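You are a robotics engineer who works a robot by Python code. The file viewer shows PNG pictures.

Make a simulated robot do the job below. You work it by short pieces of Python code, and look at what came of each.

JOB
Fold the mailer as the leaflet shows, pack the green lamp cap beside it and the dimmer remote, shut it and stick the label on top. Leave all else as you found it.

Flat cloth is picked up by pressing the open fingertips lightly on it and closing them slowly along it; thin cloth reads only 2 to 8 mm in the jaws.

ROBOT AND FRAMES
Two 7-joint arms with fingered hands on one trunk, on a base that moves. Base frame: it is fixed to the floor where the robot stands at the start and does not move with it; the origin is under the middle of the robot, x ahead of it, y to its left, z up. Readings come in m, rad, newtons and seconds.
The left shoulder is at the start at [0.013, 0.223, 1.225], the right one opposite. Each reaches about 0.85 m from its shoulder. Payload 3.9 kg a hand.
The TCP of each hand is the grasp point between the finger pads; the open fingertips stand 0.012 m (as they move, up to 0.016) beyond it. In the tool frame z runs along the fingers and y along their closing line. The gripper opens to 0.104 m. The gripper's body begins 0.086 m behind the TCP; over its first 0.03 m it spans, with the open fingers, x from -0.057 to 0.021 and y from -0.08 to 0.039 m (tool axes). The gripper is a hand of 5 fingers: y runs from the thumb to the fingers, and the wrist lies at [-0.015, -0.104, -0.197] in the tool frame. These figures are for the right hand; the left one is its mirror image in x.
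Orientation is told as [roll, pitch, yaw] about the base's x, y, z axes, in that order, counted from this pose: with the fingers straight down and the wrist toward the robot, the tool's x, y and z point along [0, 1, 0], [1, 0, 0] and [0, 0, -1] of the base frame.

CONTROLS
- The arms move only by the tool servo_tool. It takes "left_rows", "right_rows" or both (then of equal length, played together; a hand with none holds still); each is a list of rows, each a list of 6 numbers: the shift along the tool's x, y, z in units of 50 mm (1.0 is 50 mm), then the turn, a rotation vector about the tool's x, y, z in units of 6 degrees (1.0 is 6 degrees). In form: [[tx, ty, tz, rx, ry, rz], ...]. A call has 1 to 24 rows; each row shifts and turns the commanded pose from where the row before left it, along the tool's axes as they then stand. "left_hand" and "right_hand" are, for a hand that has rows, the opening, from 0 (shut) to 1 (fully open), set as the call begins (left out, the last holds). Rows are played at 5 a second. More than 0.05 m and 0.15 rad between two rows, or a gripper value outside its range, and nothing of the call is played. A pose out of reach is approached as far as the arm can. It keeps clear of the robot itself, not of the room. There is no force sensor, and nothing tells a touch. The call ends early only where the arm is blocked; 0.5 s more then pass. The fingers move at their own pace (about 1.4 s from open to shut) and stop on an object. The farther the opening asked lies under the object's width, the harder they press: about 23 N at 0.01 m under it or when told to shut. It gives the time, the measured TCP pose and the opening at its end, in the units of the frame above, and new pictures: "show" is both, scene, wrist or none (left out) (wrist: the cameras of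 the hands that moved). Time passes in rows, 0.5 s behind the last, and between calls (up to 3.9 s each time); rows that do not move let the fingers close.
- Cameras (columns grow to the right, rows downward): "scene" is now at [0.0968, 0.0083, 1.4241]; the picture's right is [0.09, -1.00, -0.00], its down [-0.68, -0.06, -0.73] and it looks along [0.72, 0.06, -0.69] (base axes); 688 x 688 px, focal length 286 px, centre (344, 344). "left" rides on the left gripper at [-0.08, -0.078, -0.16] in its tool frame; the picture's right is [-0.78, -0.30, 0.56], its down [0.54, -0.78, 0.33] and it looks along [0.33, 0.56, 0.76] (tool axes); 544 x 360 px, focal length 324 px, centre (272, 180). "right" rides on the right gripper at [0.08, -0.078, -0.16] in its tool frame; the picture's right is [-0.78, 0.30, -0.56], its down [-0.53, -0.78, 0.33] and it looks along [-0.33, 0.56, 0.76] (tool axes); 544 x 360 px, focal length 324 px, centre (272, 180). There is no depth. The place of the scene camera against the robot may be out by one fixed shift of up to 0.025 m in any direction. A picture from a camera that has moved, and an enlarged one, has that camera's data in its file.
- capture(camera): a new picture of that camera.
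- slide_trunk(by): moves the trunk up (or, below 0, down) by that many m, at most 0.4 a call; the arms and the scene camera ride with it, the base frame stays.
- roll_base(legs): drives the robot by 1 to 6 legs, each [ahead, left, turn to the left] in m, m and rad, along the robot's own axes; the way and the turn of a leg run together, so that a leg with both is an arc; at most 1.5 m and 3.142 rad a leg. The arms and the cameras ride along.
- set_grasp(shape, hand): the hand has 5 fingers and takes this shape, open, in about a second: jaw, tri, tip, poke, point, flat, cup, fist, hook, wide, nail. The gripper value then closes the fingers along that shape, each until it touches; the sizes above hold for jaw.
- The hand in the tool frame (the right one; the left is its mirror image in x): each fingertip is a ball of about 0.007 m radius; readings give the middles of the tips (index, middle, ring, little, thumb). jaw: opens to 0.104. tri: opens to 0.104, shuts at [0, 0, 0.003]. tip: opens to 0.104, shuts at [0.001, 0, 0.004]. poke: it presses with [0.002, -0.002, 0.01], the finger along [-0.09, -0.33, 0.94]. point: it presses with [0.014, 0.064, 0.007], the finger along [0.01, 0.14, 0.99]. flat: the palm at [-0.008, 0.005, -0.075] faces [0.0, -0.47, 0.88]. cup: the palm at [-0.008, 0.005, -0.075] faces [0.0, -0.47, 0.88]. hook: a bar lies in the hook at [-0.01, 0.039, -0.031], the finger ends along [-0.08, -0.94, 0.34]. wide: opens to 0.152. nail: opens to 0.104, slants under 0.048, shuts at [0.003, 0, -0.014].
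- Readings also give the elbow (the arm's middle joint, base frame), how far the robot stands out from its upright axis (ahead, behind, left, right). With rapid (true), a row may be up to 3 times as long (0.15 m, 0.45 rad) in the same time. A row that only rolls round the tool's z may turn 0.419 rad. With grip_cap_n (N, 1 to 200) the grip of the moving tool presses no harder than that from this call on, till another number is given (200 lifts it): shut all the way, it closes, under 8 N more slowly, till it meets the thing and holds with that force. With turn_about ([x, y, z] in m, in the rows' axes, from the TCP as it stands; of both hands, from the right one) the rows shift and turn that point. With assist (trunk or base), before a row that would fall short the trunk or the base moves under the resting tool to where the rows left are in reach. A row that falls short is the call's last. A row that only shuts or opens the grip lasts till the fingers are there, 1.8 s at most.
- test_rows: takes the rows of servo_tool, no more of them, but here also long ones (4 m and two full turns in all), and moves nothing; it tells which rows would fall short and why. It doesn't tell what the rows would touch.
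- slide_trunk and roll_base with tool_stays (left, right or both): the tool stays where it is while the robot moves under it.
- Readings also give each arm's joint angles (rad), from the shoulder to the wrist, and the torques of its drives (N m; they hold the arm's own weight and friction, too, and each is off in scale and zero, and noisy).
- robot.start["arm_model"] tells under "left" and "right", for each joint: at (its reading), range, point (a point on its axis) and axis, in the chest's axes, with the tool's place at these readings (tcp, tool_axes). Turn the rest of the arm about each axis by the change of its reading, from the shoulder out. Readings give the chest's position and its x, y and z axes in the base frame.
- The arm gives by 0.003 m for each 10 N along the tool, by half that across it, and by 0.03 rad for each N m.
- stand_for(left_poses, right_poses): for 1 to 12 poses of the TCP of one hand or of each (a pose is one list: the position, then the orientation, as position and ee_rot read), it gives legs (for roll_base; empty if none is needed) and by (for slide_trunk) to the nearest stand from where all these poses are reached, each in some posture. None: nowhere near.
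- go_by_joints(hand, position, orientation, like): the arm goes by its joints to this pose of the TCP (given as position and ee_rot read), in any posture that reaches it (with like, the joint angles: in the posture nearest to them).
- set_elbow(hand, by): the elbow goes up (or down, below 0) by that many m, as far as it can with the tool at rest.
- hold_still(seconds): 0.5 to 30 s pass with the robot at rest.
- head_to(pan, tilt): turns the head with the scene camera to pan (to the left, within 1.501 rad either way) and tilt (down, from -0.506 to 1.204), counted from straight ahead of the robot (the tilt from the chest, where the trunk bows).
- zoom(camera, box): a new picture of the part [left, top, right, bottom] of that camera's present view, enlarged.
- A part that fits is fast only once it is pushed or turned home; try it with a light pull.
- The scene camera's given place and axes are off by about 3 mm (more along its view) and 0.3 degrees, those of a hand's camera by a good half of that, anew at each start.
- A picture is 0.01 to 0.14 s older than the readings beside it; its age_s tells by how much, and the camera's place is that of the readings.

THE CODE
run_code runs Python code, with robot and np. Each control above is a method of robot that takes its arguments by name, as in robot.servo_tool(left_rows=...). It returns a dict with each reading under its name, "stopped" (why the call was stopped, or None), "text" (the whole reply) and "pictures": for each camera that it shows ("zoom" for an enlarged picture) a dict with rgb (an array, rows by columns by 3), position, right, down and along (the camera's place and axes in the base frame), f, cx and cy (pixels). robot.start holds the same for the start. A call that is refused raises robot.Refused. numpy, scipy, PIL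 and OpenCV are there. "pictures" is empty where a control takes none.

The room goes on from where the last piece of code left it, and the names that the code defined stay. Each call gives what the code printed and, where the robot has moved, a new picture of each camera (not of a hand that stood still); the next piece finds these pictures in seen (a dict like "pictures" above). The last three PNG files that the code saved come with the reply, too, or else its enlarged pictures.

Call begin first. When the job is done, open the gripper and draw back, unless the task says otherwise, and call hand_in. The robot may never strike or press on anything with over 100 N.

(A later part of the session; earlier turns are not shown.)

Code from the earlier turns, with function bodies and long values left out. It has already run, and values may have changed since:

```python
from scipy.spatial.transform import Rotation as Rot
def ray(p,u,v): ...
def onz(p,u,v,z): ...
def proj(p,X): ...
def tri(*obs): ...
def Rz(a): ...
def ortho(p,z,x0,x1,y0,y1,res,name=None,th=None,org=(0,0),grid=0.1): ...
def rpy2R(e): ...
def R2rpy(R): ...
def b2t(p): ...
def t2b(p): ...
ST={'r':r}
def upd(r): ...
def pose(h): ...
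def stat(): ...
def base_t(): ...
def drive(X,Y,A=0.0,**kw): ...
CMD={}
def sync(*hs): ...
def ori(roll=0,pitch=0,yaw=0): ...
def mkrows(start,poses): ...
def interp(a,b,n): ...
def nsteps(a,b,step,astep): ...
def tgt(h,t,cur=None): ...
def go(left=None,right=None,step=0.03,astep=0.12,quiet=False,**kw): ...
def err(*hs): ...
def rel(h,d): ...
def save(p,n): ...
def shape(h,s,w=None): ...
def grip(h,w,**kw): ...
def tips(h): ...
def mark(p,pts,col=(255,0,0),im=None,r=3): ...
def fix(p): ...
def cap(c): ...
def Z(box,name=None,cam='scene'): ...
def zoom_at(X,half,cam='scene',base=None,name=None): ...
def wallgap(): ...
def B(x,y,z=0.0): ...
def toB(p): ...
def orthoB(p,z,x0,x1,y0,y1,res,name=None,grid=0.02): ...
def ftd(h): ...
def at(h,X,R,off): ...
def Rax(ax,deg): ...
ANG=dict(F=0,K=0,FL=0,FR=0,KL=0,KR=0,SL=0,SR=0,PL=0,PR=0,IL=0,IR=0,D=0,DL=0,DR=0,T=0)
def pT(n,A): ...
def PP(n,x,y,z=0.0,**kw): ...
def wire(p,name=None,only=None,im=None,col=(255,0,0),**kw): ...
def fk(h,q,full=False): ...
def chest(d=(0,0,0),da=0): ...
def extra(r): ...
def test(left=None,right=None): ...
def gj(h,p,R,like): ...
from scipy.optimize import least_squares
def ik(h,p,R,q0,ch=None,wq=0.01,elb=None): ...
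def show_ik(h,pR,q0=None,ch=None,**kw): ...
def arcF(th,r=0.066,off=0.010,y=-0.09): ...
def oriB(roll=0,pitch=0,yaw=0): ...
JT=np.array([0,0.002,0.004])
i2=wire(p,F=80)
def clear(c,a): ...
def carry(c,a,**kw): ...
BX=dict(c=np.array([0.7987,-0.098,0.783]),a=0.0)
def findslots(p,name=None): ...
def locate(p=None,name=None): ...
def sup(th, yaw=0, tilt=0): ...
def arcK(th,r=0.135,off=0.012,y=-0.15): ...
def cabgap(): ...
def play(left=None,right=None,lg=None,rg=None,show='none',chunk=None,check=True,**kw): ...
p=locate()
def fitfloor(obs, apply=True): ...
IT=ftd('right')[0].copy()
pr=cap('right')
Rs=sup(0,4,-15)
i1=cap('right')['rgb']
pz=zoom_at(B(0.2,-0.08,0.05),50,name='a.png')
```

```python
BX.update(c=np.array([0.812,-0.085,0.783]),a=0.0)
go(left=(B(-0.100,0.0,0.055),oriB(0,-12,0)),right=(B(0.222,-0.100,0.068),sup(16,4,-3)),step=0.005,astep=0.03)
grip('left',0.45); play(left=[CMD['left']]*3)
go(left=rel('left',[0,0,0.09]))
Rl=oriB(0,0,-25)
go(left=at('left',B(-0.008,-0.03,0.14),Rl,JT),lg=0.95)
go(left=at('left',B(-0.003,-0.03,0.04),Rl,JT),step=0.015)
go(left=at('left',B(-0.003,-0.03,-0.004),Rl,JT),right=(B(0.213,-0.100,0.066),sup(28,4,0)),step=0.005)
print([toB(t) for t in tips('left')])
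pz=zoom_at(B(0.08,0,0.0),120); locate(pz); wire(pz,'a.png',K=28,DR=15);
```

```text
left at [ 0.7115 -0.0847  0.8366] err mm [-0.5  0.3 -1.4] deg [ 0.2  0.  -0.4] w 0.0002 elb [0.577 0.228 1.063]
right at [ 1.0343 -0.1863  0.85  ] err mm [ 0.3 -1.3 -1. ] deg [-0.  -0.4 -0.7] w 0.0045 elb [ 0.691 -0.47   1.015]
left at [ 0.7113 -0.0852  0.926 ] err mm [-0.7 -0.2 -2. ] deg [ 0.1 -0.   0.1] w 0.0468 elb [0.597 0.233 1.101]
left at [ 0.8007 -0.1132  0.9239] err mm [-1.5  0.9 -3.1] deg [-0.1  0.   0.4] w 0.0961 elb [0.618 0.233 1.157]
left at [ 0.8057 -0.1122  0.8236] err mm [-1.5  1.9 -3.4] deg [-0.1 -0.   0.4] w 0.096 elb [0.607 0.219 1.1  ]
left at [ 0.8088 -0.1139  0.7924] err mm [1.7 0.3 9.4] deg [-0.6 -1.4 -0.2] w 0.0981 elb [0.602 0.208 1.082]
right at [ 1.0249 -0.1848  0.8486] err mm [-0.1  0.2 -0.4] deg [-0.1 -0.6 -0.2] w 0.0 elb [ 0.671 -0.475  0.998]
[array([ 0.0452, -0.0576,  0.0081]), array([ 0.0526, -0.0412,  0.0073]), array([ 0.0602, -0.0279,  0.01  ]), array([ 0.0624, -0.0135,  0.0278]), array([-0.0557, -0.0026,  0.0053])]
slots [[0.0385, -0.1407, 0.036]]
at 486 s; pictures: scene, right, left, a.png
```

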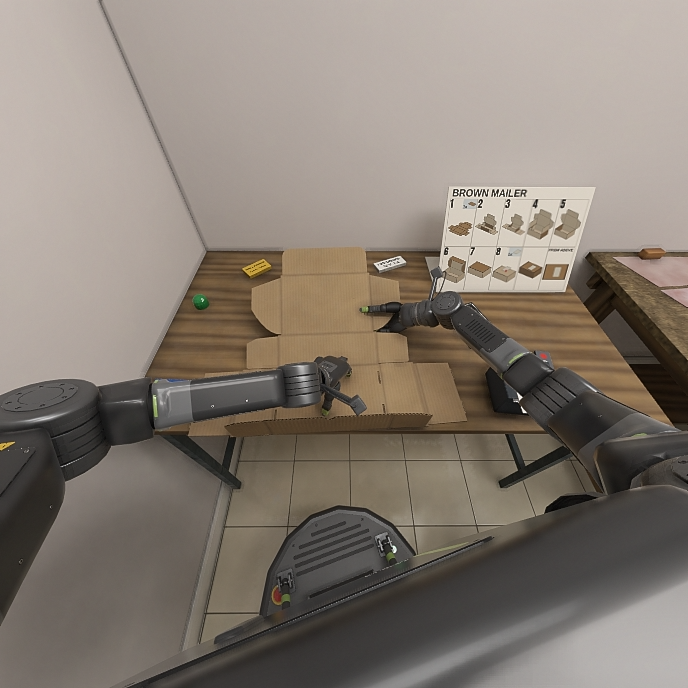

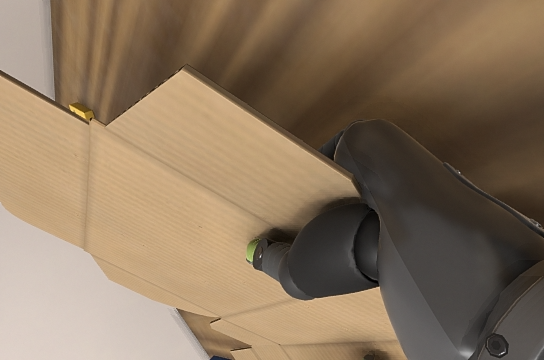

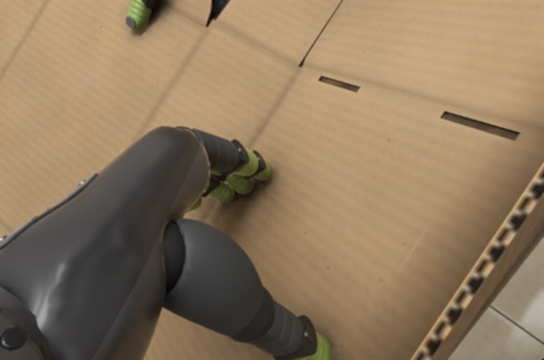

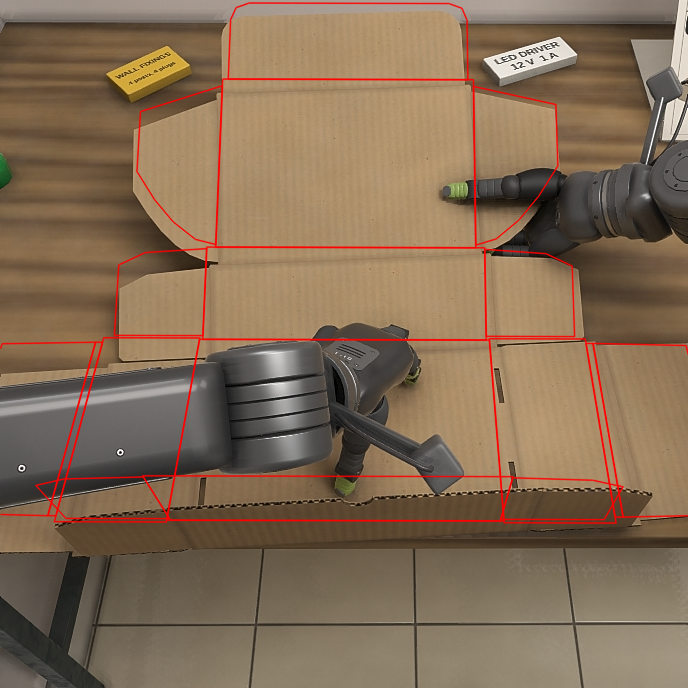

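```python
pl=cap('left')
fitfloor([(pl,338,84,(0.0463,-0.128)),(pl,480,126,(-0.0463,-0.128)),(pz,500,386,(0.0463,-0.128)),(pz,196,360,(0.089,0.135)),(pz,651,342,(0.085,-0.28))][:4])
g=toB(CMD['right'][0]); print(g,[toB(t) for t in tips('left')])
rK=np.hypot(g[0]-0.0875,g[2]); th0=np.degrees(np.arctan2(g[2],g[0]-0.0875)); yK=g[1]; print(rK,th0)
Rrel=sup(th0).T@CMD['right'][1]
def poseK(th,lag=0,r=None): return (arcK(th,r=r or rK,off=0,y=yK), sup(th-lag)@Rrel)
play(right=[poseK(t) for t in np.arange(th0+4,63,4)]); err()
print(ST['r']['right_joint torques'],cabgap())
wire(zoom_at(B(0.08,0,0.08),130),'a.png',K=61,DR=15);
```

```text
fit [ 0.7971 -0.0952] 0.0678 res mm [[1.2, 0.6], [1.1, 1.5], [-2.1, -6.4], [-0.1, 4.2]]
[ 0.2213 -0.1051  0.066 ] [array([ 0.0567, -0.0514,  0.0081]), array([ 0.0652, -0.0355,  0.0073]), array([ 0.0737, -0.0228,  0.01  ]), array([ 0.0769, -0.0086,  0.0278]), array([-0.0402,  0.0103,  0.0053])]
0.1491808315918007 26.258138994807155
right elbow near cabinet 0.016729992448107328 [ 0.5985 -0.5055  0.9694]
Traceback (most recent call last):
  File "code70", line 8, in <module>
    play(right=[poseK(t) for t in np.arange(th0+4,63,4)]); err()
    ~~~~^^^^^^^^^^^^^^^^^^^^^^^^^^^^^^^^^^^^^^^^^^^^^^^^^
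  File "code50", line 43, in play
    print('right elbow near cabinet',cabgap(),b2t(r['right_elbow'])); raise RuntimeError('elbow near cabinet')
                                                                      ^^^^^^^^^^^^^^^^^^^^^^^^^^^^^^^^^^^^^^^^
RuntimeError: elbow near cabinet
at 489 s; pictures: scene, right, left
```

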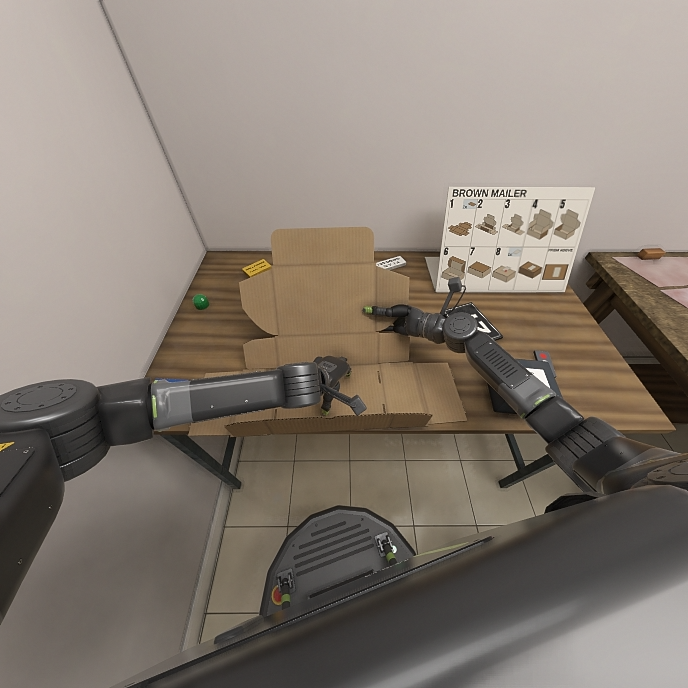

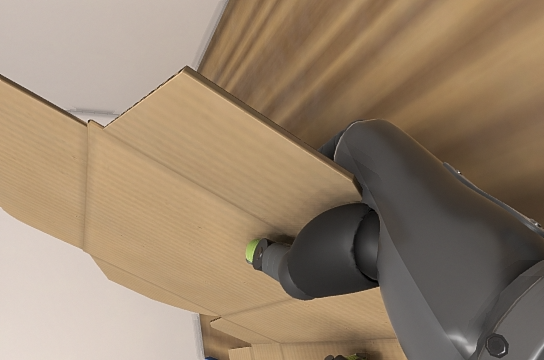

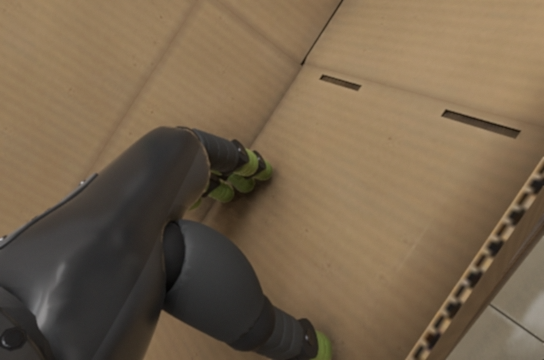

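```python
def curK():
    g=toB(CMD['right'][0]); return np.degrees(np.arctan2(g[2],g[0]-0.0875))
print(curK())
upd(robot.set_elbow(hand='right',by=0.13)); stat(); print(cabgap())
play(right=[poseK(t) for t in np.arange(curK()+3,67,3)]); err()
print(ST['r']['right_joint torques'],cabgap(),curK())
wire(zoom_at(B(0.08,0,0.1),130),'a.png',K=curK(),DR=15);
```

```text
54.25813899480715
left p [ 0.8089 -0.1134  0.7928] rpy [  0.5  -1.5 -25. ] w 0.0927 jaw elb [0.6   0.21  1.085] q [1.134, 0.213, -1.81, 1.611, 0.485, -0.874, 1.087]
right p [ 0.9774 -0.1883  0.903 ] rpy [95.9 33.5  1.4] w 0.0 jaw elb [ 0.648 -0.555  1.043] q [0.503, 0.904, -0.909, 1.426, 2.796, -0.286, 0.236]
base [ 0.3912 -0.1412] 0.301 chest [ 0.3637 -0.1504  1.2268] t 490.2 out [0.575, 0.342, 0.337, 0.546] trunk [-0.341, 0.05]
0.080683173163408
right elbow near cabinet 0.023663539729539676 [ 0.6038 -0.5517  1.0076]
Traceback (most recent call last):
  File "code71", line 6, in <module>
    play(right=[poseK(t) for t in np.arange(curK()+3,67,3)]); err()
    ~~~~^^^^^^^^^^^^^^^^^^^^^^^^^^^^^^^^^^^^^^^^^^^^^^^^^^^^
  File "code50", line 43, in play
    print('right elbow near cabinet',cabgap(),b2t(r['right_elbow'])); raise RuntimeError('elbow near cabinet')
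                                                                      ^^^^^^^^^^^^^^^^^^^^^^^^^^^^^^^^^^^^^^^^
RuntimeError: elbow near cabinet
at 491 s; pictures: scene, right
```

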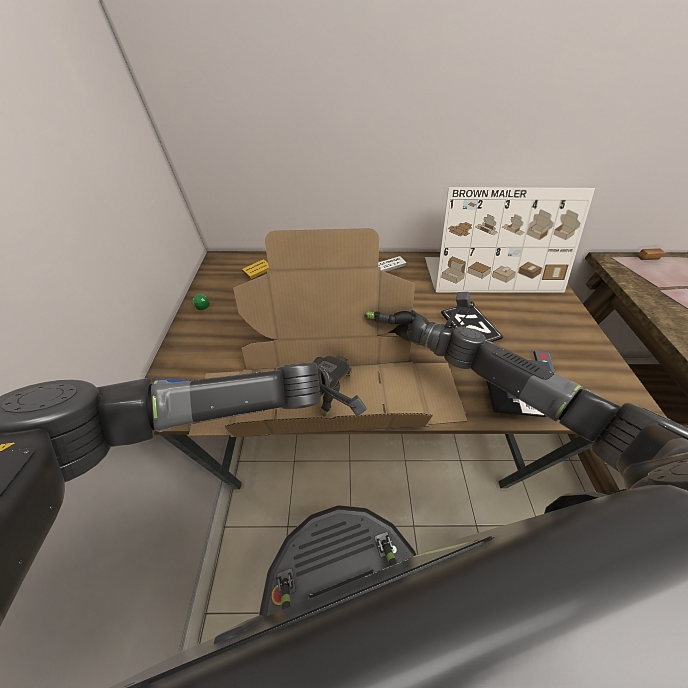

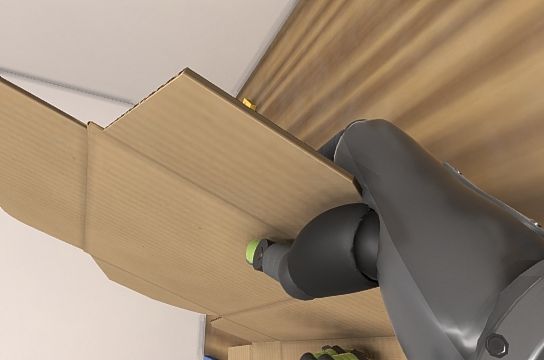

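```python
print(curK())
play(right=[poseK(t) for t in np.arange(curK()-4,35,-4)],chunk=24); err()
upd(robot.set_elbow(hand='right',by=-0.15)); stat(); print(cabgap())
pd=zoom_at((0.82,-0.55,0.82),55,name='a.png')
for dy in (0,0.05):
    q=ST['r']['right_joint angles']; print('dy',dy)
    for th,lag in ((60,0),(92,0),(92,25),(115,30),(137,45)):
        q=show_ik('right',poseK(th,lag),q,ch=chest((0,dy,0)),elb=(0.5,-0.38,0.9))
```

```text
66.25813899480714
left at [ 0.8082 -0.1127  0.7926] err mm [1.  1.5 9.6] deg [-0.4 -1.6  0. ] w 0.094 elb [0.6   0.21  1.083]
right at [ 1.0093 -0.1883  0.8753] err mm [ 0.9 -2.2 -0.1] deg [-0.  -0.4  0.1] w 0.0 elb [ 0.684 -0.529  1.052]
left p [ 0.8087 -0.1129  0.7926] rpy [  0.2  -1.7 -25.3] w 0.0936 jaw elb [0.601 0.206 1.081] q [1.134, 0.209, -1.81, 1.604, 0.485, -0.866, 1.084]
right p [ 1.0093 -0.1871  0.8737] rpy [94.8 49.7  0.9] w 0.0 jaw elb [ 0.617 -0.381  0.935] q [0.377, 0.206, 0.257, 1.222, 1.166, -1.164, 1.054]
base [ 0.3912 -0.1413] 0.301 chest [ 0.3643 -0.1485  1.2272] t 496.2 out [0.598, 0.341, 0.337, 0.452] trunk [-0.341, 0.05]
0.12435504572071077
dy 0
right q [ 0.2   0.14  0.31  1.46  1.34 -1.05  0.72] err 0.0 0.0 elbow [ 0.56  -0.377  0.914] wrist [ 0.863 -0.387  0.929]
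right q [ 0.01  0.03  0.4   1.57  1.76 -1.06 -0.04] err 0.0 0.0 elbow [ 0.491 -0.362  0.9  ] wrist [ 0.792 -0.392  0.885]
right q [-0.04  0.08  0.36  1.77  1.4  -1.04  0.65] err 0.0 0.0 elbow [ 0.481 -0.379  0.901] wrist [ 0.782 -0.392  0.935]
right q [-0.18 -0.02  0.41  1.76  1.7  -1.06  0.09] err 0.0 0.0 elbow [ 0.428 -0.364  0.902] wrist [ 0.729 -0.396  0.884]
right q [-0.27 -0.06  0.42  1.68  1.88 -1.13 -0.23] err 0.0 0.0 elbow [ 0.396 -0.36   0.908] wrist [ 0.688 -0.399  0.837]
dy 0.05
right q [ 0.17  0.26  0.33  1.43  1.47 -1.07  0.69] err 0.0 0.0 elbow [ 0.56  -0.366  0.92 ] wrist [ 0.863 -0.387  0.929]
right q [-0.03  0.16  0.41  1.54  1.9  -1.08 -0.05] err 0.0 0.0 elbow [ 0.492 -0.355  0.905] wrist [ 0.792 -0.392  0.885]
right q [-0.09  0.22  0.37  1.73  1.57 -1.02  0.62] err 0.0 0.0 elbow [ 0.48 -0.38  0.91] wrist [ 0.782 -0.392  0.935]
right q [-0.22  0.12  0.43  1.72  1.85 -1.06  0.07] err 0.0 0.0 elbow [ 0.429 -0.36   0.907] wrist [ 0.729 -0.396  0.884]
right q [-0.31  0.08  0.43  1.64  2.03 -1.13 -0.25] err 0.0 0.0 elbow [ 0.397 -0.358  0.912] wrist [ 0.688 -0.399  0.837]
at 496 s; pictures: scene, right, a.png
```

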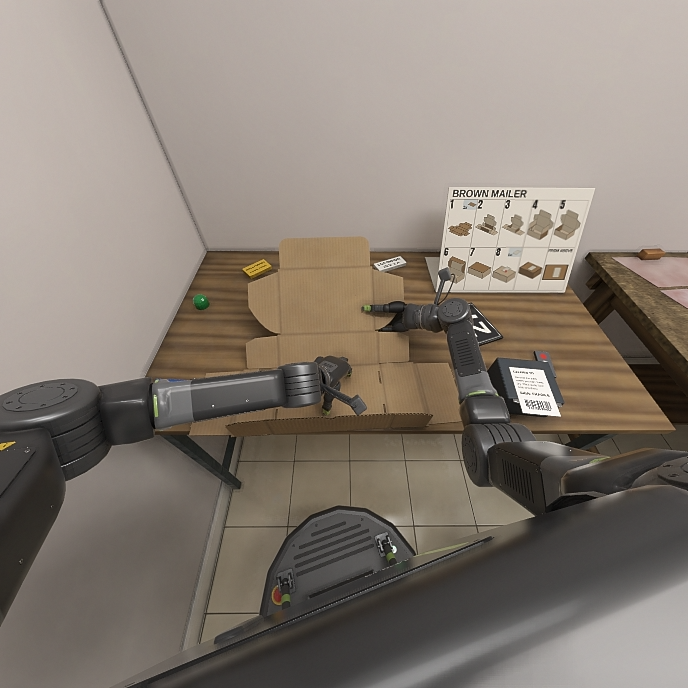

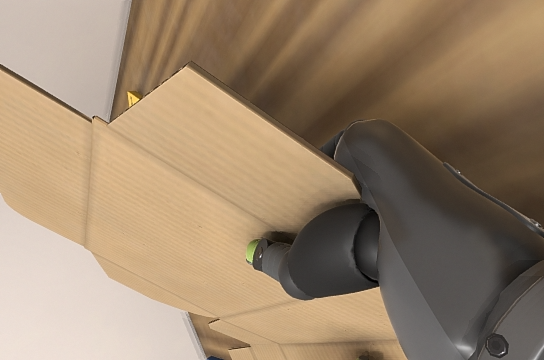

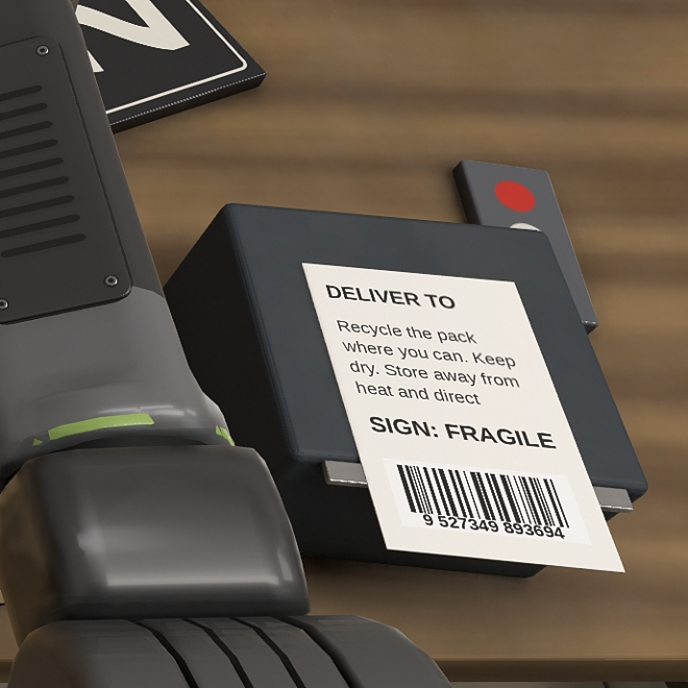

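```python
go(left=rel('left',[0,0,0.025]))
Rl=oriB(0,0,-55)
go(left=at('left',B(-0.018,-0.03,0.02),Rl,JT),lg=0.9)
go(left=at('left',B(-0.018,-0.03,-0.003),Rl,JT),step=0.006)
print([toB(t) for t in tips('left')])
def arcrun(ths,lagf=lambda t:0,**kw):
    ths=list(ths)
    for i in range(0,len(ths),4):
        play(right=[poseK(t,lagf(t)) for t in ths[i:i+4]],chunk=24,**kw)
        e=b2t(ST['r']['right_elbow'])
        if e[1]<-0.43: upd(robot.set_elbow(hand='right',by=-0.04)); print('elbow',e.round(3),'->',b2t(ST['r']['right_elbow']).round(3))
arcrun(np.arange(42,96,4)); err()
print(ST['r']['right_joint torques'],cabgap(),curK())
wire(zoom_at(B(0.05,0,0.13),150),'a.png',K=curK(),DR=15);
```

```text
left at [ 0.807  -0.1115  0.8045] err mm [-0.2  2.6 -3.5] deg [ 0.1 -0.1 -0.2] w 0.0931 elb [0.601 0.216 1.088]
left at [ 0.7796 -0.1235  0.8042] err mm [-0.3  1.2 -2.8] deg [ 0.1 -0.   0.2] w 0.0951 elb [0.616 0.219 1.131]
left at [ 0.7825 -0.1255  0.7919] err mm [ 2.6 -0.7  7.9] deg [-0.9 -1.   0.1] w 0.0933 elb [0.613 0.219 1.121]
[array([ 0.0089, -0.077 ,  0.0059]), array([ 0.0222, -0.0657,  0.0076]), array([ 0.0373, -0.0571,  0.0088]), array([ 0.0461, -0.0461,  0.026 ]), array([-0.0492,  0.0166,  0.0056])]
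left at [ 0.7823 -0.1258  0.7916] err mm [ 2.4 -1.1  7.6] deg [-0.7 -0.9  0. ] w 0.0917 elb [0.611 0.218 1.12 ]
right at [ 0.8817 -0.1978  0.931 ] err mm [ 0.5 -3.  -0.8] deg [-0.3 -0.3 -0.5] w 0.0 elb [ 0.488 -0.41   0.907]
[7.44, 3.54, -0.33, 9.03, 2.0, -0.99, 0.34] 0.07548576424944053 94.0
at 504 s; pictures: scene, right, left, a.png
```

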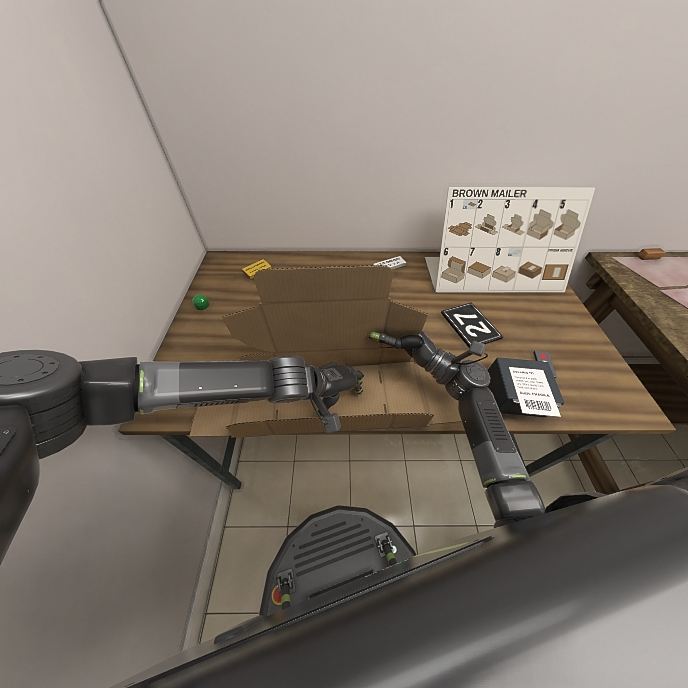

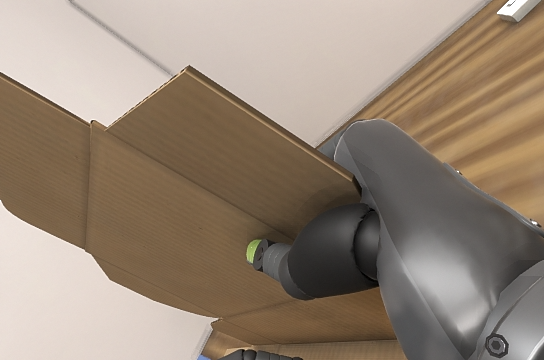

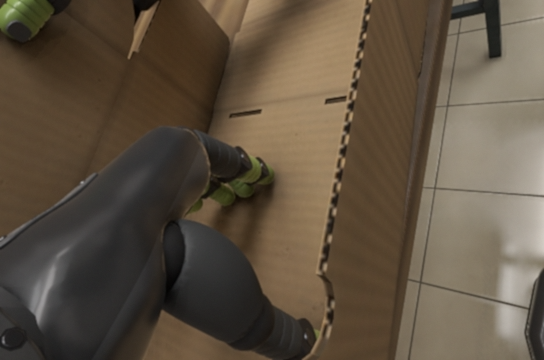

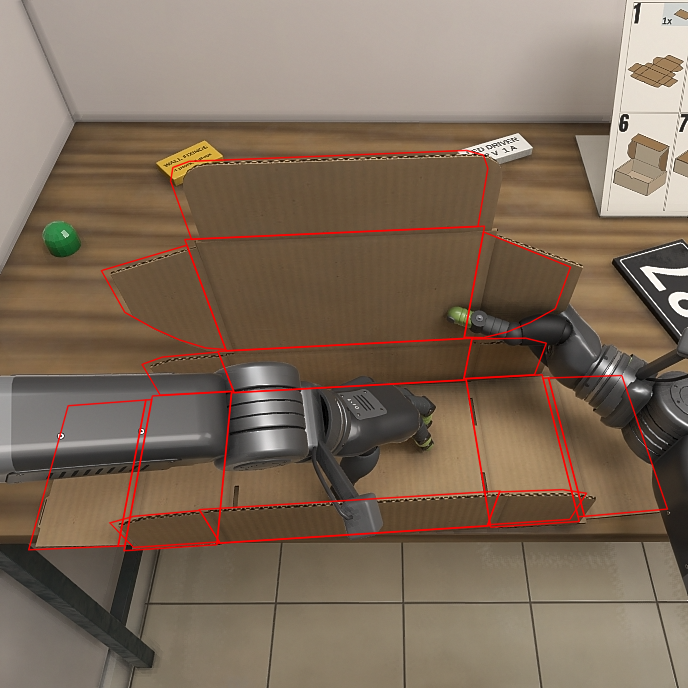

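```python
arcrun(np.arange(98,109,3.4),lambda t:(t-94)*0.3); err()
print(ST['r']['right_joint torques'],cabgap(),curK())
i1=wire(zoom_at(B(0.05,0,0.13),150),K=curK(),DR=15)
arcrun(np.arange(102,64,-6))
grip('right',0.6); play(right=[CMD['right']]*3)
go(right=rel('right',[0.006,-0.10,0.0]),step=0.015)
p=zoom_at(B(0.05,0,0.13),150)
i2=wire(p,K=65,DR=15)
save(np.hstack([i1,i2]),'a.png')
```

```text
left at [ 0.7809 -0.1271  0.7929] err mm [ 0.9 -2.4  8.9] deg [-0.8 -0.8 -0.1] w 0.0916 elb [0.611 0.218 1.12 ]
right at [ 0.8442 -0.2     0.923 ] err mm [-0.9 -2.8 -1.7] deg [-0.2 -0.8 -0.5] w 0.0 elb [ 0.463 -0.414  0.908]
[4.94, 2.42, -1.16, 9.06, 1.42, -1.62, 0.48] 0.07066627860250813 108.20000000000003
right elbow near cabinet 0.0173691842880489 [ 0.512  -0.4676  0.9239]
Traceback (most recent call last):
  File "code74", line 5, in <module>
    arcrun(np.arange(102,64,-6))
    ~~~~~~^^^^^^^^^^^^^^^^^^^^^^
  File "code73", line 10, in arcrun
    play(right=[poseK(t,lagf(t)) for t in ths[i:i+4]],chunk=24,**kw)
    ~~~~^^^^^^^^^^^^^^^^^^^^^^^^^^^^^^^^^^^^^^^^^^^^^^^^^^^^^^^^^^^^
  File "code50", line 43, in play
    print('right elbow near cabinet',cabgap(),b2t(r['right_elbow'])); raise RuntimeError('elbow near cabinet')
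                                                                      ^^^^^^^^^^^^^^^^^^^^^^^^^^^^^^^^^^^^^^^^
RuntimeError: elbow near cabinet
at 507 s; pictures: scene, right, 696_zoom.png
```

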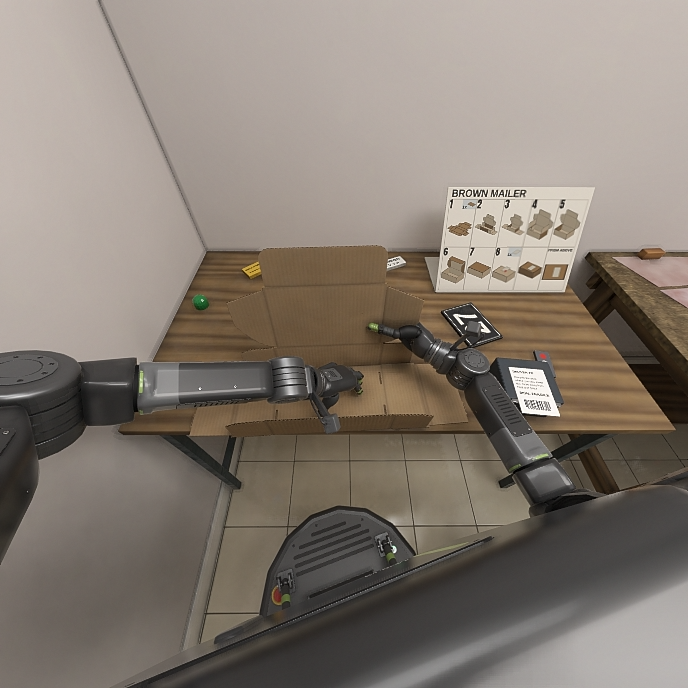

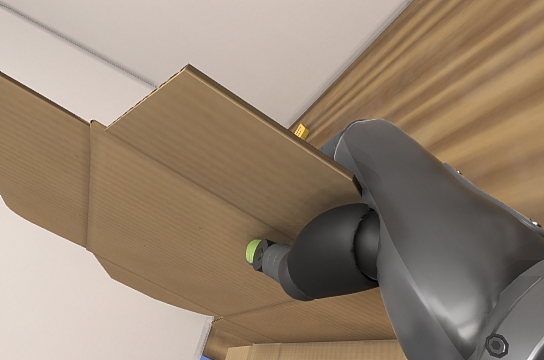

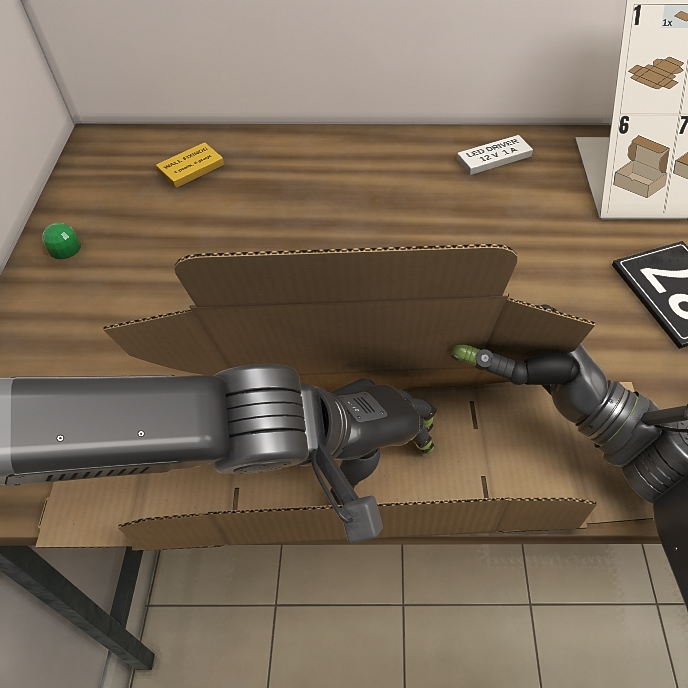

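```python
import inspect
def guard_right():
    g=cabgap()
    if g<0.055:
        e=b2t(ST['r']['right_elbow']); upd(robot.set_elbow(hand='right',by=(-0.04 if e[2]<1.0 else 0.06)))
        print('right elbow gap %.3f -> %.3f'%(g,cabgap()),b2t(ST['r']['right_elbow']).round(3))
        if cabgap()<0.025: raise RuntimeError('elbow near cabinet')
def play(left=None,right=None,lg=None,rg=None,show='none',chunk=None,check=True,**kw):
    P={h:list(v) for h,v in (('left',left),('right',right)) if v}
    if lg is not None and 'left' not in P: P['left']=[CMD['left']]
    if rg is not None and 'right' not in P: P['right']=[CMD['right']]
    n=max(len(v) for v in P.values())
    for h in P: P[h]+= [P[h][-1]]*(n-len(P[h]))
    if check:
        bad=test(**P)
        if bad: print(bad); raise RuntimeError('would fall short')
    i=0
    while i<n:
        m=chunk or 24
        if chunk is None:
            for h in P:
                lim=max(0.025,(wallgap()-0.02)*1.0) if h=='left' else max(0.025,(cabgap()-0.015)*1.2); s=0; prev=CMD[h]; k=0
                for q in P[h][i:i+24]:
                    s+=np.linalg.norm(q[0]-prev[0])+0.25*Rot.from_matrix(prev[1].T@q[1]).magnitude(); prev=q
                    if s>lim and k>0: break
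                    k+=1
                m=min(m,k)
        a=dict(kw)
        for h in P: a[h+'_rows']=mkrows(CMD[h],P[h][i:i+m])
        if lg is not None: a['left_hand']=float(lg)
        if rg is not None: a['right_hand']=float(rg)
        if show!='none' and i+m>=n: a['show']=show
        r=upd(robot.servo_tool(**a))
        if r.get('stopped'):
            sync(*P.keys()); stat(); raise RuntimeError('stopped')
        e=extra(r)
        if e:
            print('NOTE',e)
            if any('short' in (str(k)+str(v)) for k,v in e.items()):
                sync(*P.keys()); raise RuntimeError('fell short')
        for h in P: CMD[h]=P[h][i:i+m][-1]
        i+=m
        if 'left' in P and wallgap()<0.05:
            g=wallgap(); upd(robot.set_elbow(hand='left',by=-0.03)); print('left elbow gap %.3f -> %.3f'%(g,wallgap()))
            if wallgap()<0.03: raise RuntimeError('elbow near wall')
        if 'right' in P: guard_right()
    return ST['r']
guard_right()
play(right=[poseK(t) for t in np.arange(curK()-4,65,-4)])
grip('right',0.75); play(right=[CMD['right']]*3)
go(right=(rel('right',[0.006,-0.05,0.01]),sup(55,0,0)),step=0.012,astep=0.06)
go(right=(rel('right',[0.0,-0.075,0.02]),sup(35,-5,-5)),step=0.015,astep=0.08)
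stat()
p=zoom_at(B(0.05,0,0.13),150)
wire(p,'a.png',K=65,DR=15);
```

```text
right elbow gap 0.017 -> 0.071 [ 0.504 -0.414  0.909]
right elbow gap 0.052 -> 0.079 [ 0.53  -0.406  0.91 ]
right elbow gap 0.052 -> 0.073 [ 0.551 -0.413  0.914]
right elbow gap 0.051 -> 0.081 [ 0.568 -0.409  0.921]
right at [ 0.9542 -0.2417  0.931 ] err mm [ 0.9 -1.5 -0.3] deg [-0.1 -0.1 -0.2] w 0.0776 elb [ 0.574 -0.425  0.924]
right elbow gap 0.051 -> 0.080 [ 0.59  -0.417  0.928]
right at [ 0.9521 -0.3166  0.9523] err mm [-1.2 -1.3  1. ] deg [ 0.2  0.  -0.3] w 0.0776 elb [ 0.612 -0.457  0.958]
left p [ 0.7807 -0.1255  0.7929] rpy [  0.2  -1.1 -51. ] w 0.0918 jaw elb [0.614 0.216 1.123] q [1.269, 0.218, -1.967, 1.6, 0.812, -0.538, 0.62]
right p [ 0.9521 -0.3166  0.9523] rpy [78.3 54.3 -4.7] w 0.0776 jaw elb [ 0.612 -0.457  0.958] q [0.319, 0.443, 0.424, 1.499, 1.192, -1.641, 1.225]
base [ 0.3912 -0.1413] 0.301 chest [ 0.3635 -0.1497  1.2259] t 520.2 out [0.527, 0.341, 0.344, 0.563] trunk [-0.341, 0.05]
at 520 s; pictures: scene, right, a.png
```

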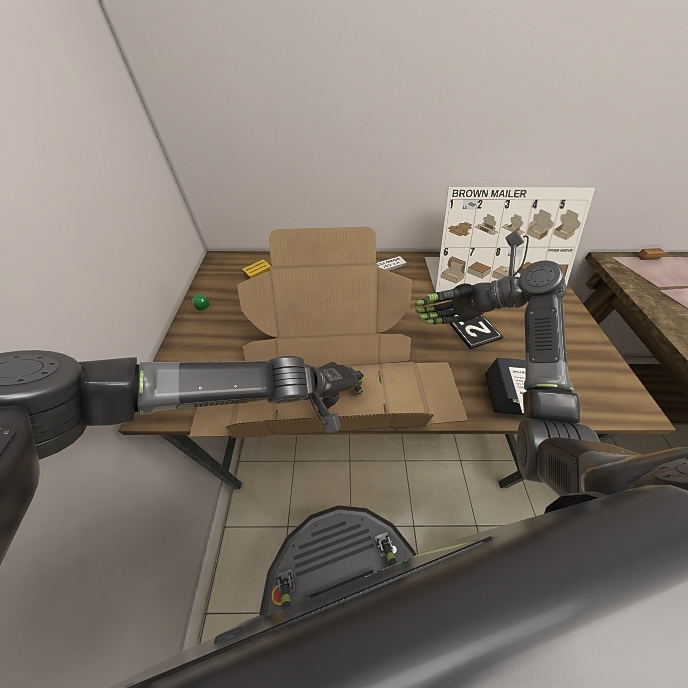

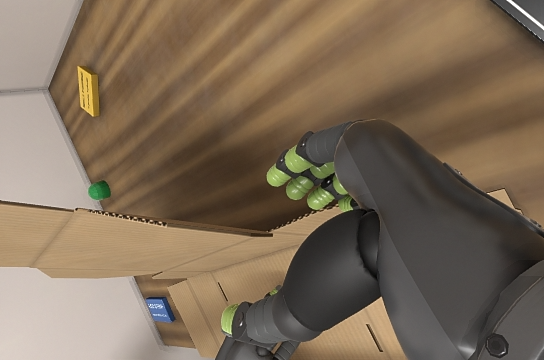

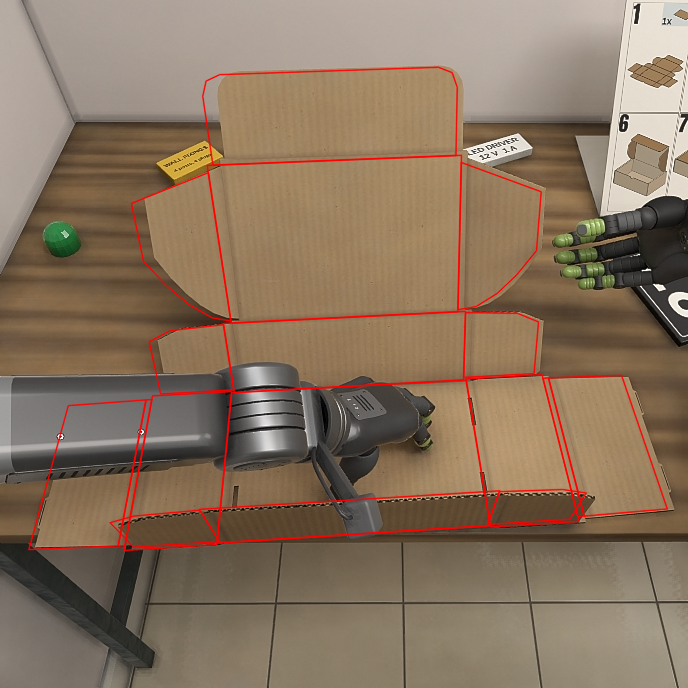

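```python
def fitmodel(obs,free,pose_=True,apply=True):
    # obs: (picture,u,v,panel,x,y)
    c0=BX['c'].copy(); a0=BX['a']; A0=dict(ANG)
    def setx(x):
        if pose_: BX['c']=c0+np.array([x[0],x[1],0]); BX['a']=a0+x[2]
        for k,v in zip(free,x[3:]): ANG[k]=v*100
    def f(x):
        setx(x); e=[]
        for p,u,v,n,mx,my in obs:
            o,d=ray(p,u,v); X=t2b(PP(n,mx,my)); e+=list(np.cross(X-o,d)*1000)
        return np.array(e+list(0.5*(x-x0)))
    x0=np.array([0,0,0]+[ANG[k]/100 for k in free],float)
    s=least_squares(f,x0); r=f(s.x)[:3*len(obs)].reshape(-1,3)
    print('c',BX['c'],'a %.4f'%BX['a'],{k:round(ANG[k],1) for k in free},'res',np.linalg.norm(r,axis=1).round(1))
    if not apply: BX['c']=c0; BX['a']=a0; ANG.update(A0)
ANG['K']=60; ANG['DR']=10
fitmodel([(p,218,165,'D',.345,.1235),(p,466,157,'D',.345,-.1235),(p,238,320,'D',.177,.1235),(p,465,310,'D',.177,-.1235),(p,636,377,'IR',.082,-.317),(p,677,511,'IR',-.082,-.317),(p,37,547,'IL',-.082,.317),(p,474,413,'floor',.0463,-.128),(p,547,186,'DR',.311,-.2025),(p,144,203,'DL',.311,.2025)],['K','D','DR','DL'])
LT=np.array([-0.042,0.008,-0.012])
def chop(th,r=0.115,y=-0.09,off=0.012):
    return at('right',arcK(th,r=r,off=off,y=y),sup(np.interp(th,[55,137],[10,50]),-12,-5),LT)
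q=ST['r']['right_joint angles']
for th in (50,70,92,115,137,145): q=show_ik('right',chop(th),q)
```

```text
c [ 0.7956 -0.1039  0.783 ] a 0.0626 {'K': np.float64(61.2), 'D': np.float64(2.8), 'DR': np.float64(0.9), 'DL': np.float64(1.1)} res [1.1 4.5 2.6 0.8 6.5 1.2 2.4 1.1 0.6 1.2]
right q [ 0.79  0.25  0.09  0.78  0.93 -1.62  1.31] err 0.0 0.0 elbow [ 0.719 -0.36   1.016] wrist [ 1.021 -0.346  1.   ]
right q [ 0.59  0.24  0.13  1.21  0.95 -1.68  1.41] err 0.0 0.0 elbow [ 0.674 -0.371  0.972] wrist [ 0.971 -0.349  1.028]
right q [ 0.39  0.22  0.18  1.58  0.95 -1.64  1.41] err 0.0 0.0 elbow [ 0.619 -0.382  0.937] wrist [ 0.902 -0.353  1.041]
right q [ 0.17  0.18  0.22  1.85  0.94 -1.54  1.31] err 0.0 0.0 elbow [ 0.552 -0.389  0.911] wrist [ 0.829 -0.358  1.031]
right q [-0.05  0.12  0.24  2.    0.94 -1.37  1.12] err 0.0 0.0 elbow [ 0.481 -0.392  0.901] wrist [ 0.765 -0.362  1.001]
right q [-0.09  0.11  0.25  2.01  0.94 -1.34  1.09] err 0.0 0.0 elbow [ 0.466 -0.392  0.9  ] wrist [ 0.754 -0.362  0.989]
at 520 s; pictures: none, as the robot has not moved
```

```python
grip('right',0.08); 
go(left=rel('left',[0,0,0.12]))
grip('left',0.1)
RTL=np.array([0.035,0.012,-0.005]); Rb=oriB(0,-40,-40)
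def brace(th,y=-0.06): return at('left',arcF(th,r=0.062,off=0.011,y=y),Rb,RTL)
show_ik('left',brace(70))
b=brace(65); go(left=(b[0]+[0,0,0.09],b[1])); go(left=b,step=0.02)
c=chop(50); go(right=(c[0]+[0,-0.13,0.01],c[1])); go(right=c,step=0.02)
stat(); print([toB(t) for t in tips('left')],[toB(t) for t in tips('right')])
wire(zoom_at(B(0.05,0,0.13),150),'a.png');
```

```text
right elbow gap 0.054 -> 0.093 [ 0.625 -0.422  0.949]
left at [ 0.778  -0.127   0.9036] err mm [-1.9 -2.2 -0.4] deg [0.  0.1 0.1] w 0.0936 elb [0.625 0.238 1.199]
left q [ 0.71  0.38 -1.97  1.98 -0.91 -0.93  1.63] err 0.0 0.0 elbow [0.493 0.233 0.982] wrist [ 0.498 -0.061  0.91 ]
left at [ 0.6516 -0.1967  0.9113] err mm [ 1.2 -0.5 -1.7] deg [ 0.  -0.   0.1] w 0.0103 elb [0.473 0.244 0.978]
left at [ 0.6495 -0.1959  0.8221] err mm [-0.8  0.2 -0.9] deg [-0. -0. -0.] w 0.0103 elb [0.442 0.231 0.958]
right at [ 1.0075 -0.2912  0.887 ] err mm [ 0.7 -1.5  0.1] deg [0.3 0.  0.2] w 0.0082 elb [ 0.723 -0.42   1.031]
right at [ 1.0079 -0.1589  0.8768] err mm [ 1.1  0.8 -0.1] deg [ 0.2  0.1 -0.1] w 0.0082 elb [ 0.718 -0.352  1.013]
left p [ 0.6503 -0.1947  0.8239] rpy [ -0.2 -39.9 -36.4] w 0.0103 jaw elb [0.439 0.238 0.956] q [0.518, 0.438, -1.772, 1.977, -0.944, -0.78, 1.503]
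right p [ 1.0079 -0.1589  0.8768] rpy [ 55.2  78.1 -19.8] w 0.0082 jaw elb [ 0.718 -0.352  1.013] q [0.789, 0.223, 0.168, 0.796, 0.855, -1.653, 1.295]
base [ 0.3912 -0.1413] 0.301 chest [ 0.3657 -0.1493  1.2264] t 539.3 out [0.611, 0.341, 0.408, 0.441] trunk [-0.341, 0.05]
[array([-0.1456, -0.0938,  0.0455]), array([-0.1341, -0.0808,  0.0453]), array([-0.1253, -0.0676,  0.0492]), array([-0.1201, -0.0502,  0.06  ]), array([-0.1571, -0.077 ,  0.0304])] [array([ 0.2156, -0.0642,  0.0829]), array([ 0.199 , -0.0673,  0.0809]), array([ 0.1838, -0.0747,  0.0773]), array([ 0.1731, -0.0897,  0.0745]), array([ 0.2056, -0.0642,  0.1055])]
at 539 s; pictures: scene, right, left, a.png
```

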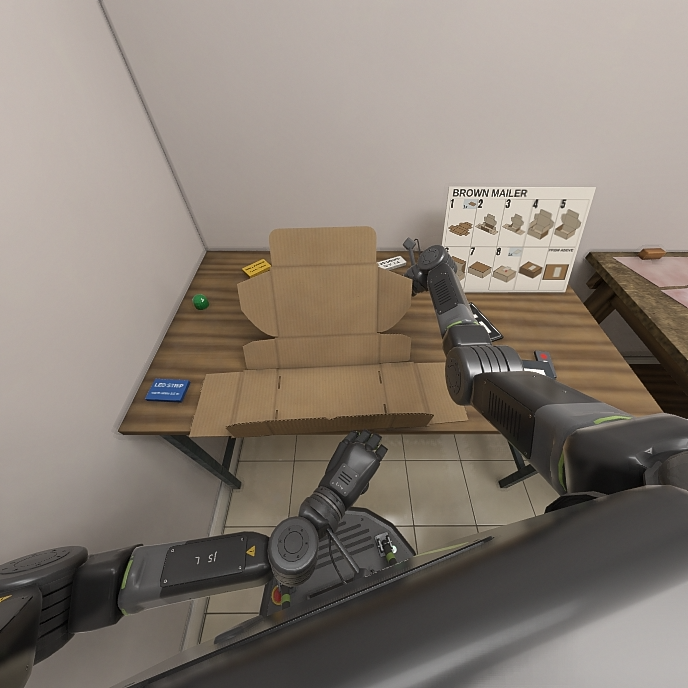

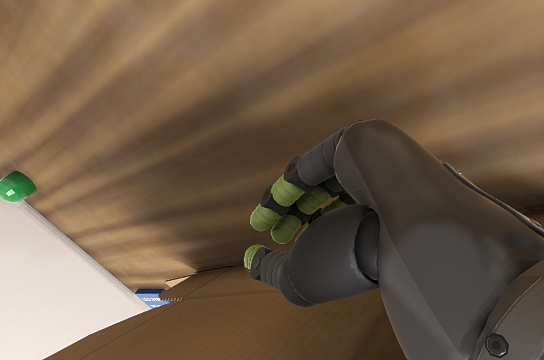

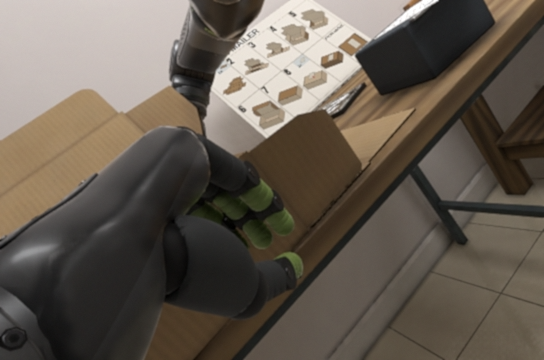

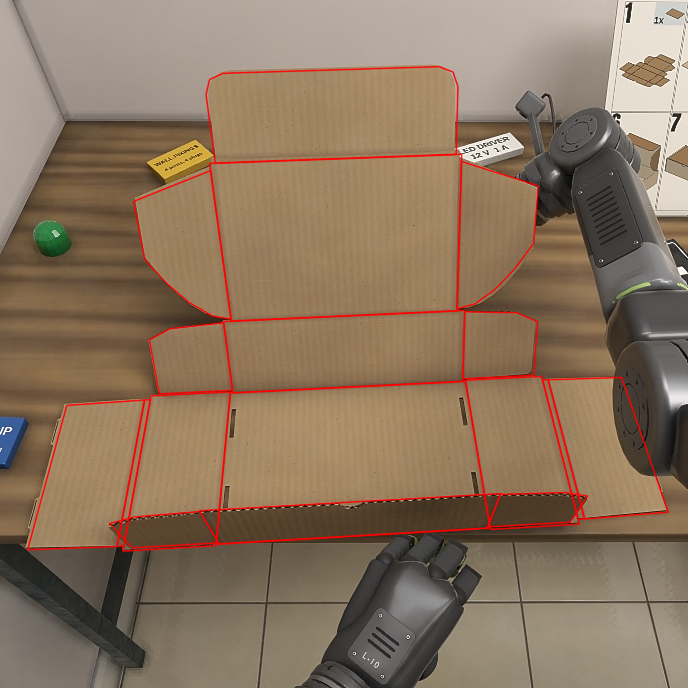

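```python
def brace(th,y=-0.065): return at('left',arcF(th,r=0.056,off=0.011,y=y),Rb,RTL)
tb=np.linspace(52,60,4); tf=np.linspace(70,86,4)
play(right=[chop(t) for t in tb],left=[brace(t) for t in tf])
i1=cap('left')['rgb']
tb=np.linspace(63,100,12); tf=np.linspace(88,108,12)
play(right=[chop(t) for t in tb],left=[brace(t) for t in tf]); err()
save(np.vstack([i1,cap('left')['rgb']]),'b.png')
wire(zoom_at(B(0.0,0,0.13),160),'a.png',K=100,F=108);
```

```text
left at [ 0.6933 -0.1973  0.8273] err mm [-0.3  1.1 -0.8] deg [-0.1  0.1  0. ] w 0.0104 elb [0.464 0.229 0.967]
right at [ 0.9076 -0.1675  0.9238] err mm [-0.5 -1.6 -0.8] deg [0.2 0.1 0.2] w 0.0081 elb [ 0.596 -0.379  0.926]
at 543 s; pictures: scene, right, left, b.png, a.png
```

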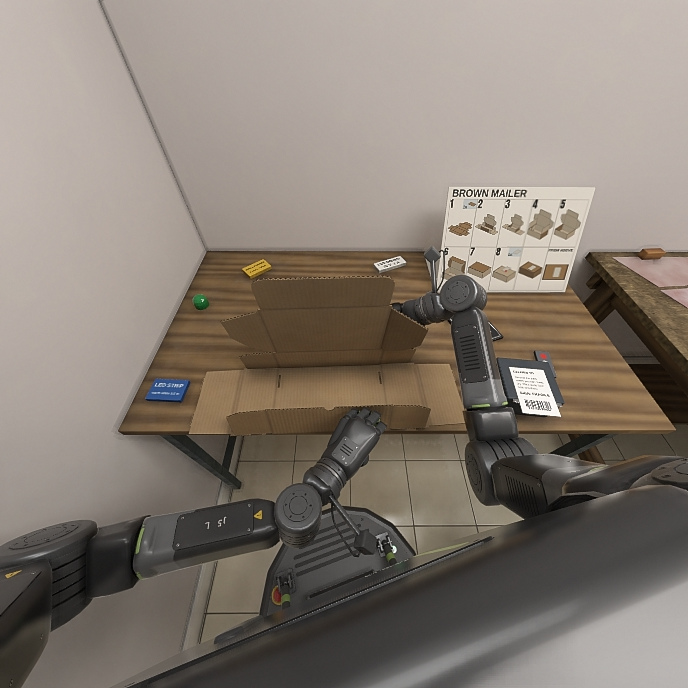

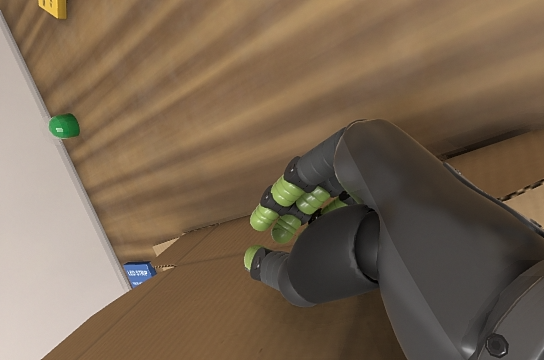

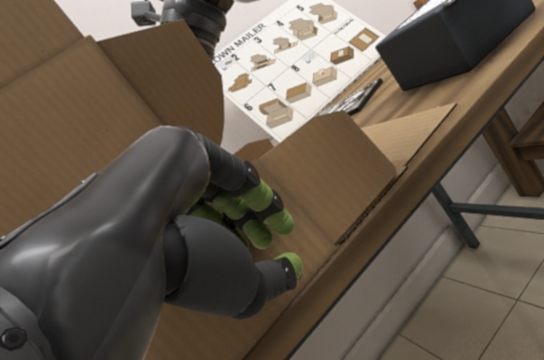

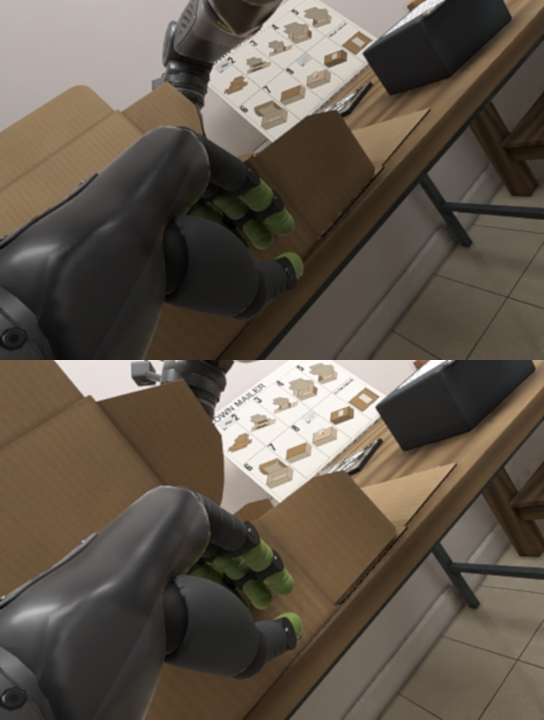

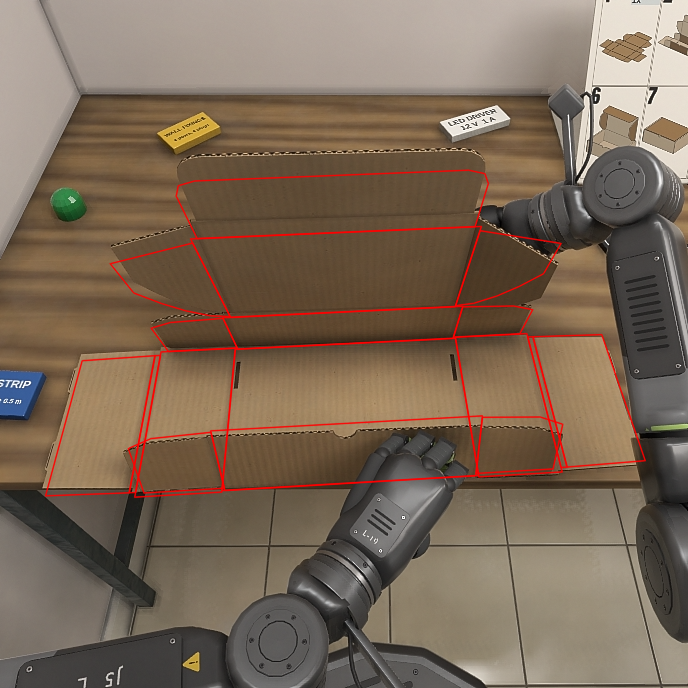

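```python
tb=np.linspace(101,125,9); tf=np.linspace(112,124,9)
play(right=[chop(t) for t in tb],left=[brace(t) for t in tf]); err()
pz=zoom_at(B(0.0,0,0.13),170); pl=cap('left'); pr=cap('right')
wire(pz,'a.png',K=125,F=120);
save(np.vstack([wire(pl,K=125,F=120),wire(pr,K=125,F=120)]),'b.png')
```

```text
left at [ 0.707  -0.1953  0.8229] err mm [-2.   2.2 -1.1] deg [ 0.  -0.1 -0. ] w 0.0104 elb [0.47  0.228 0.966]
right at [ 0.8527 -0.1695  0.9147] err mm [-1.2 -0.2 -1.1] deg [-0.1 -0.4  0.2] w 0.0081 elb [ 0.52  -0.411  0.911]
at 545 s; pictures: scene, right, left, a.png, b.png
```

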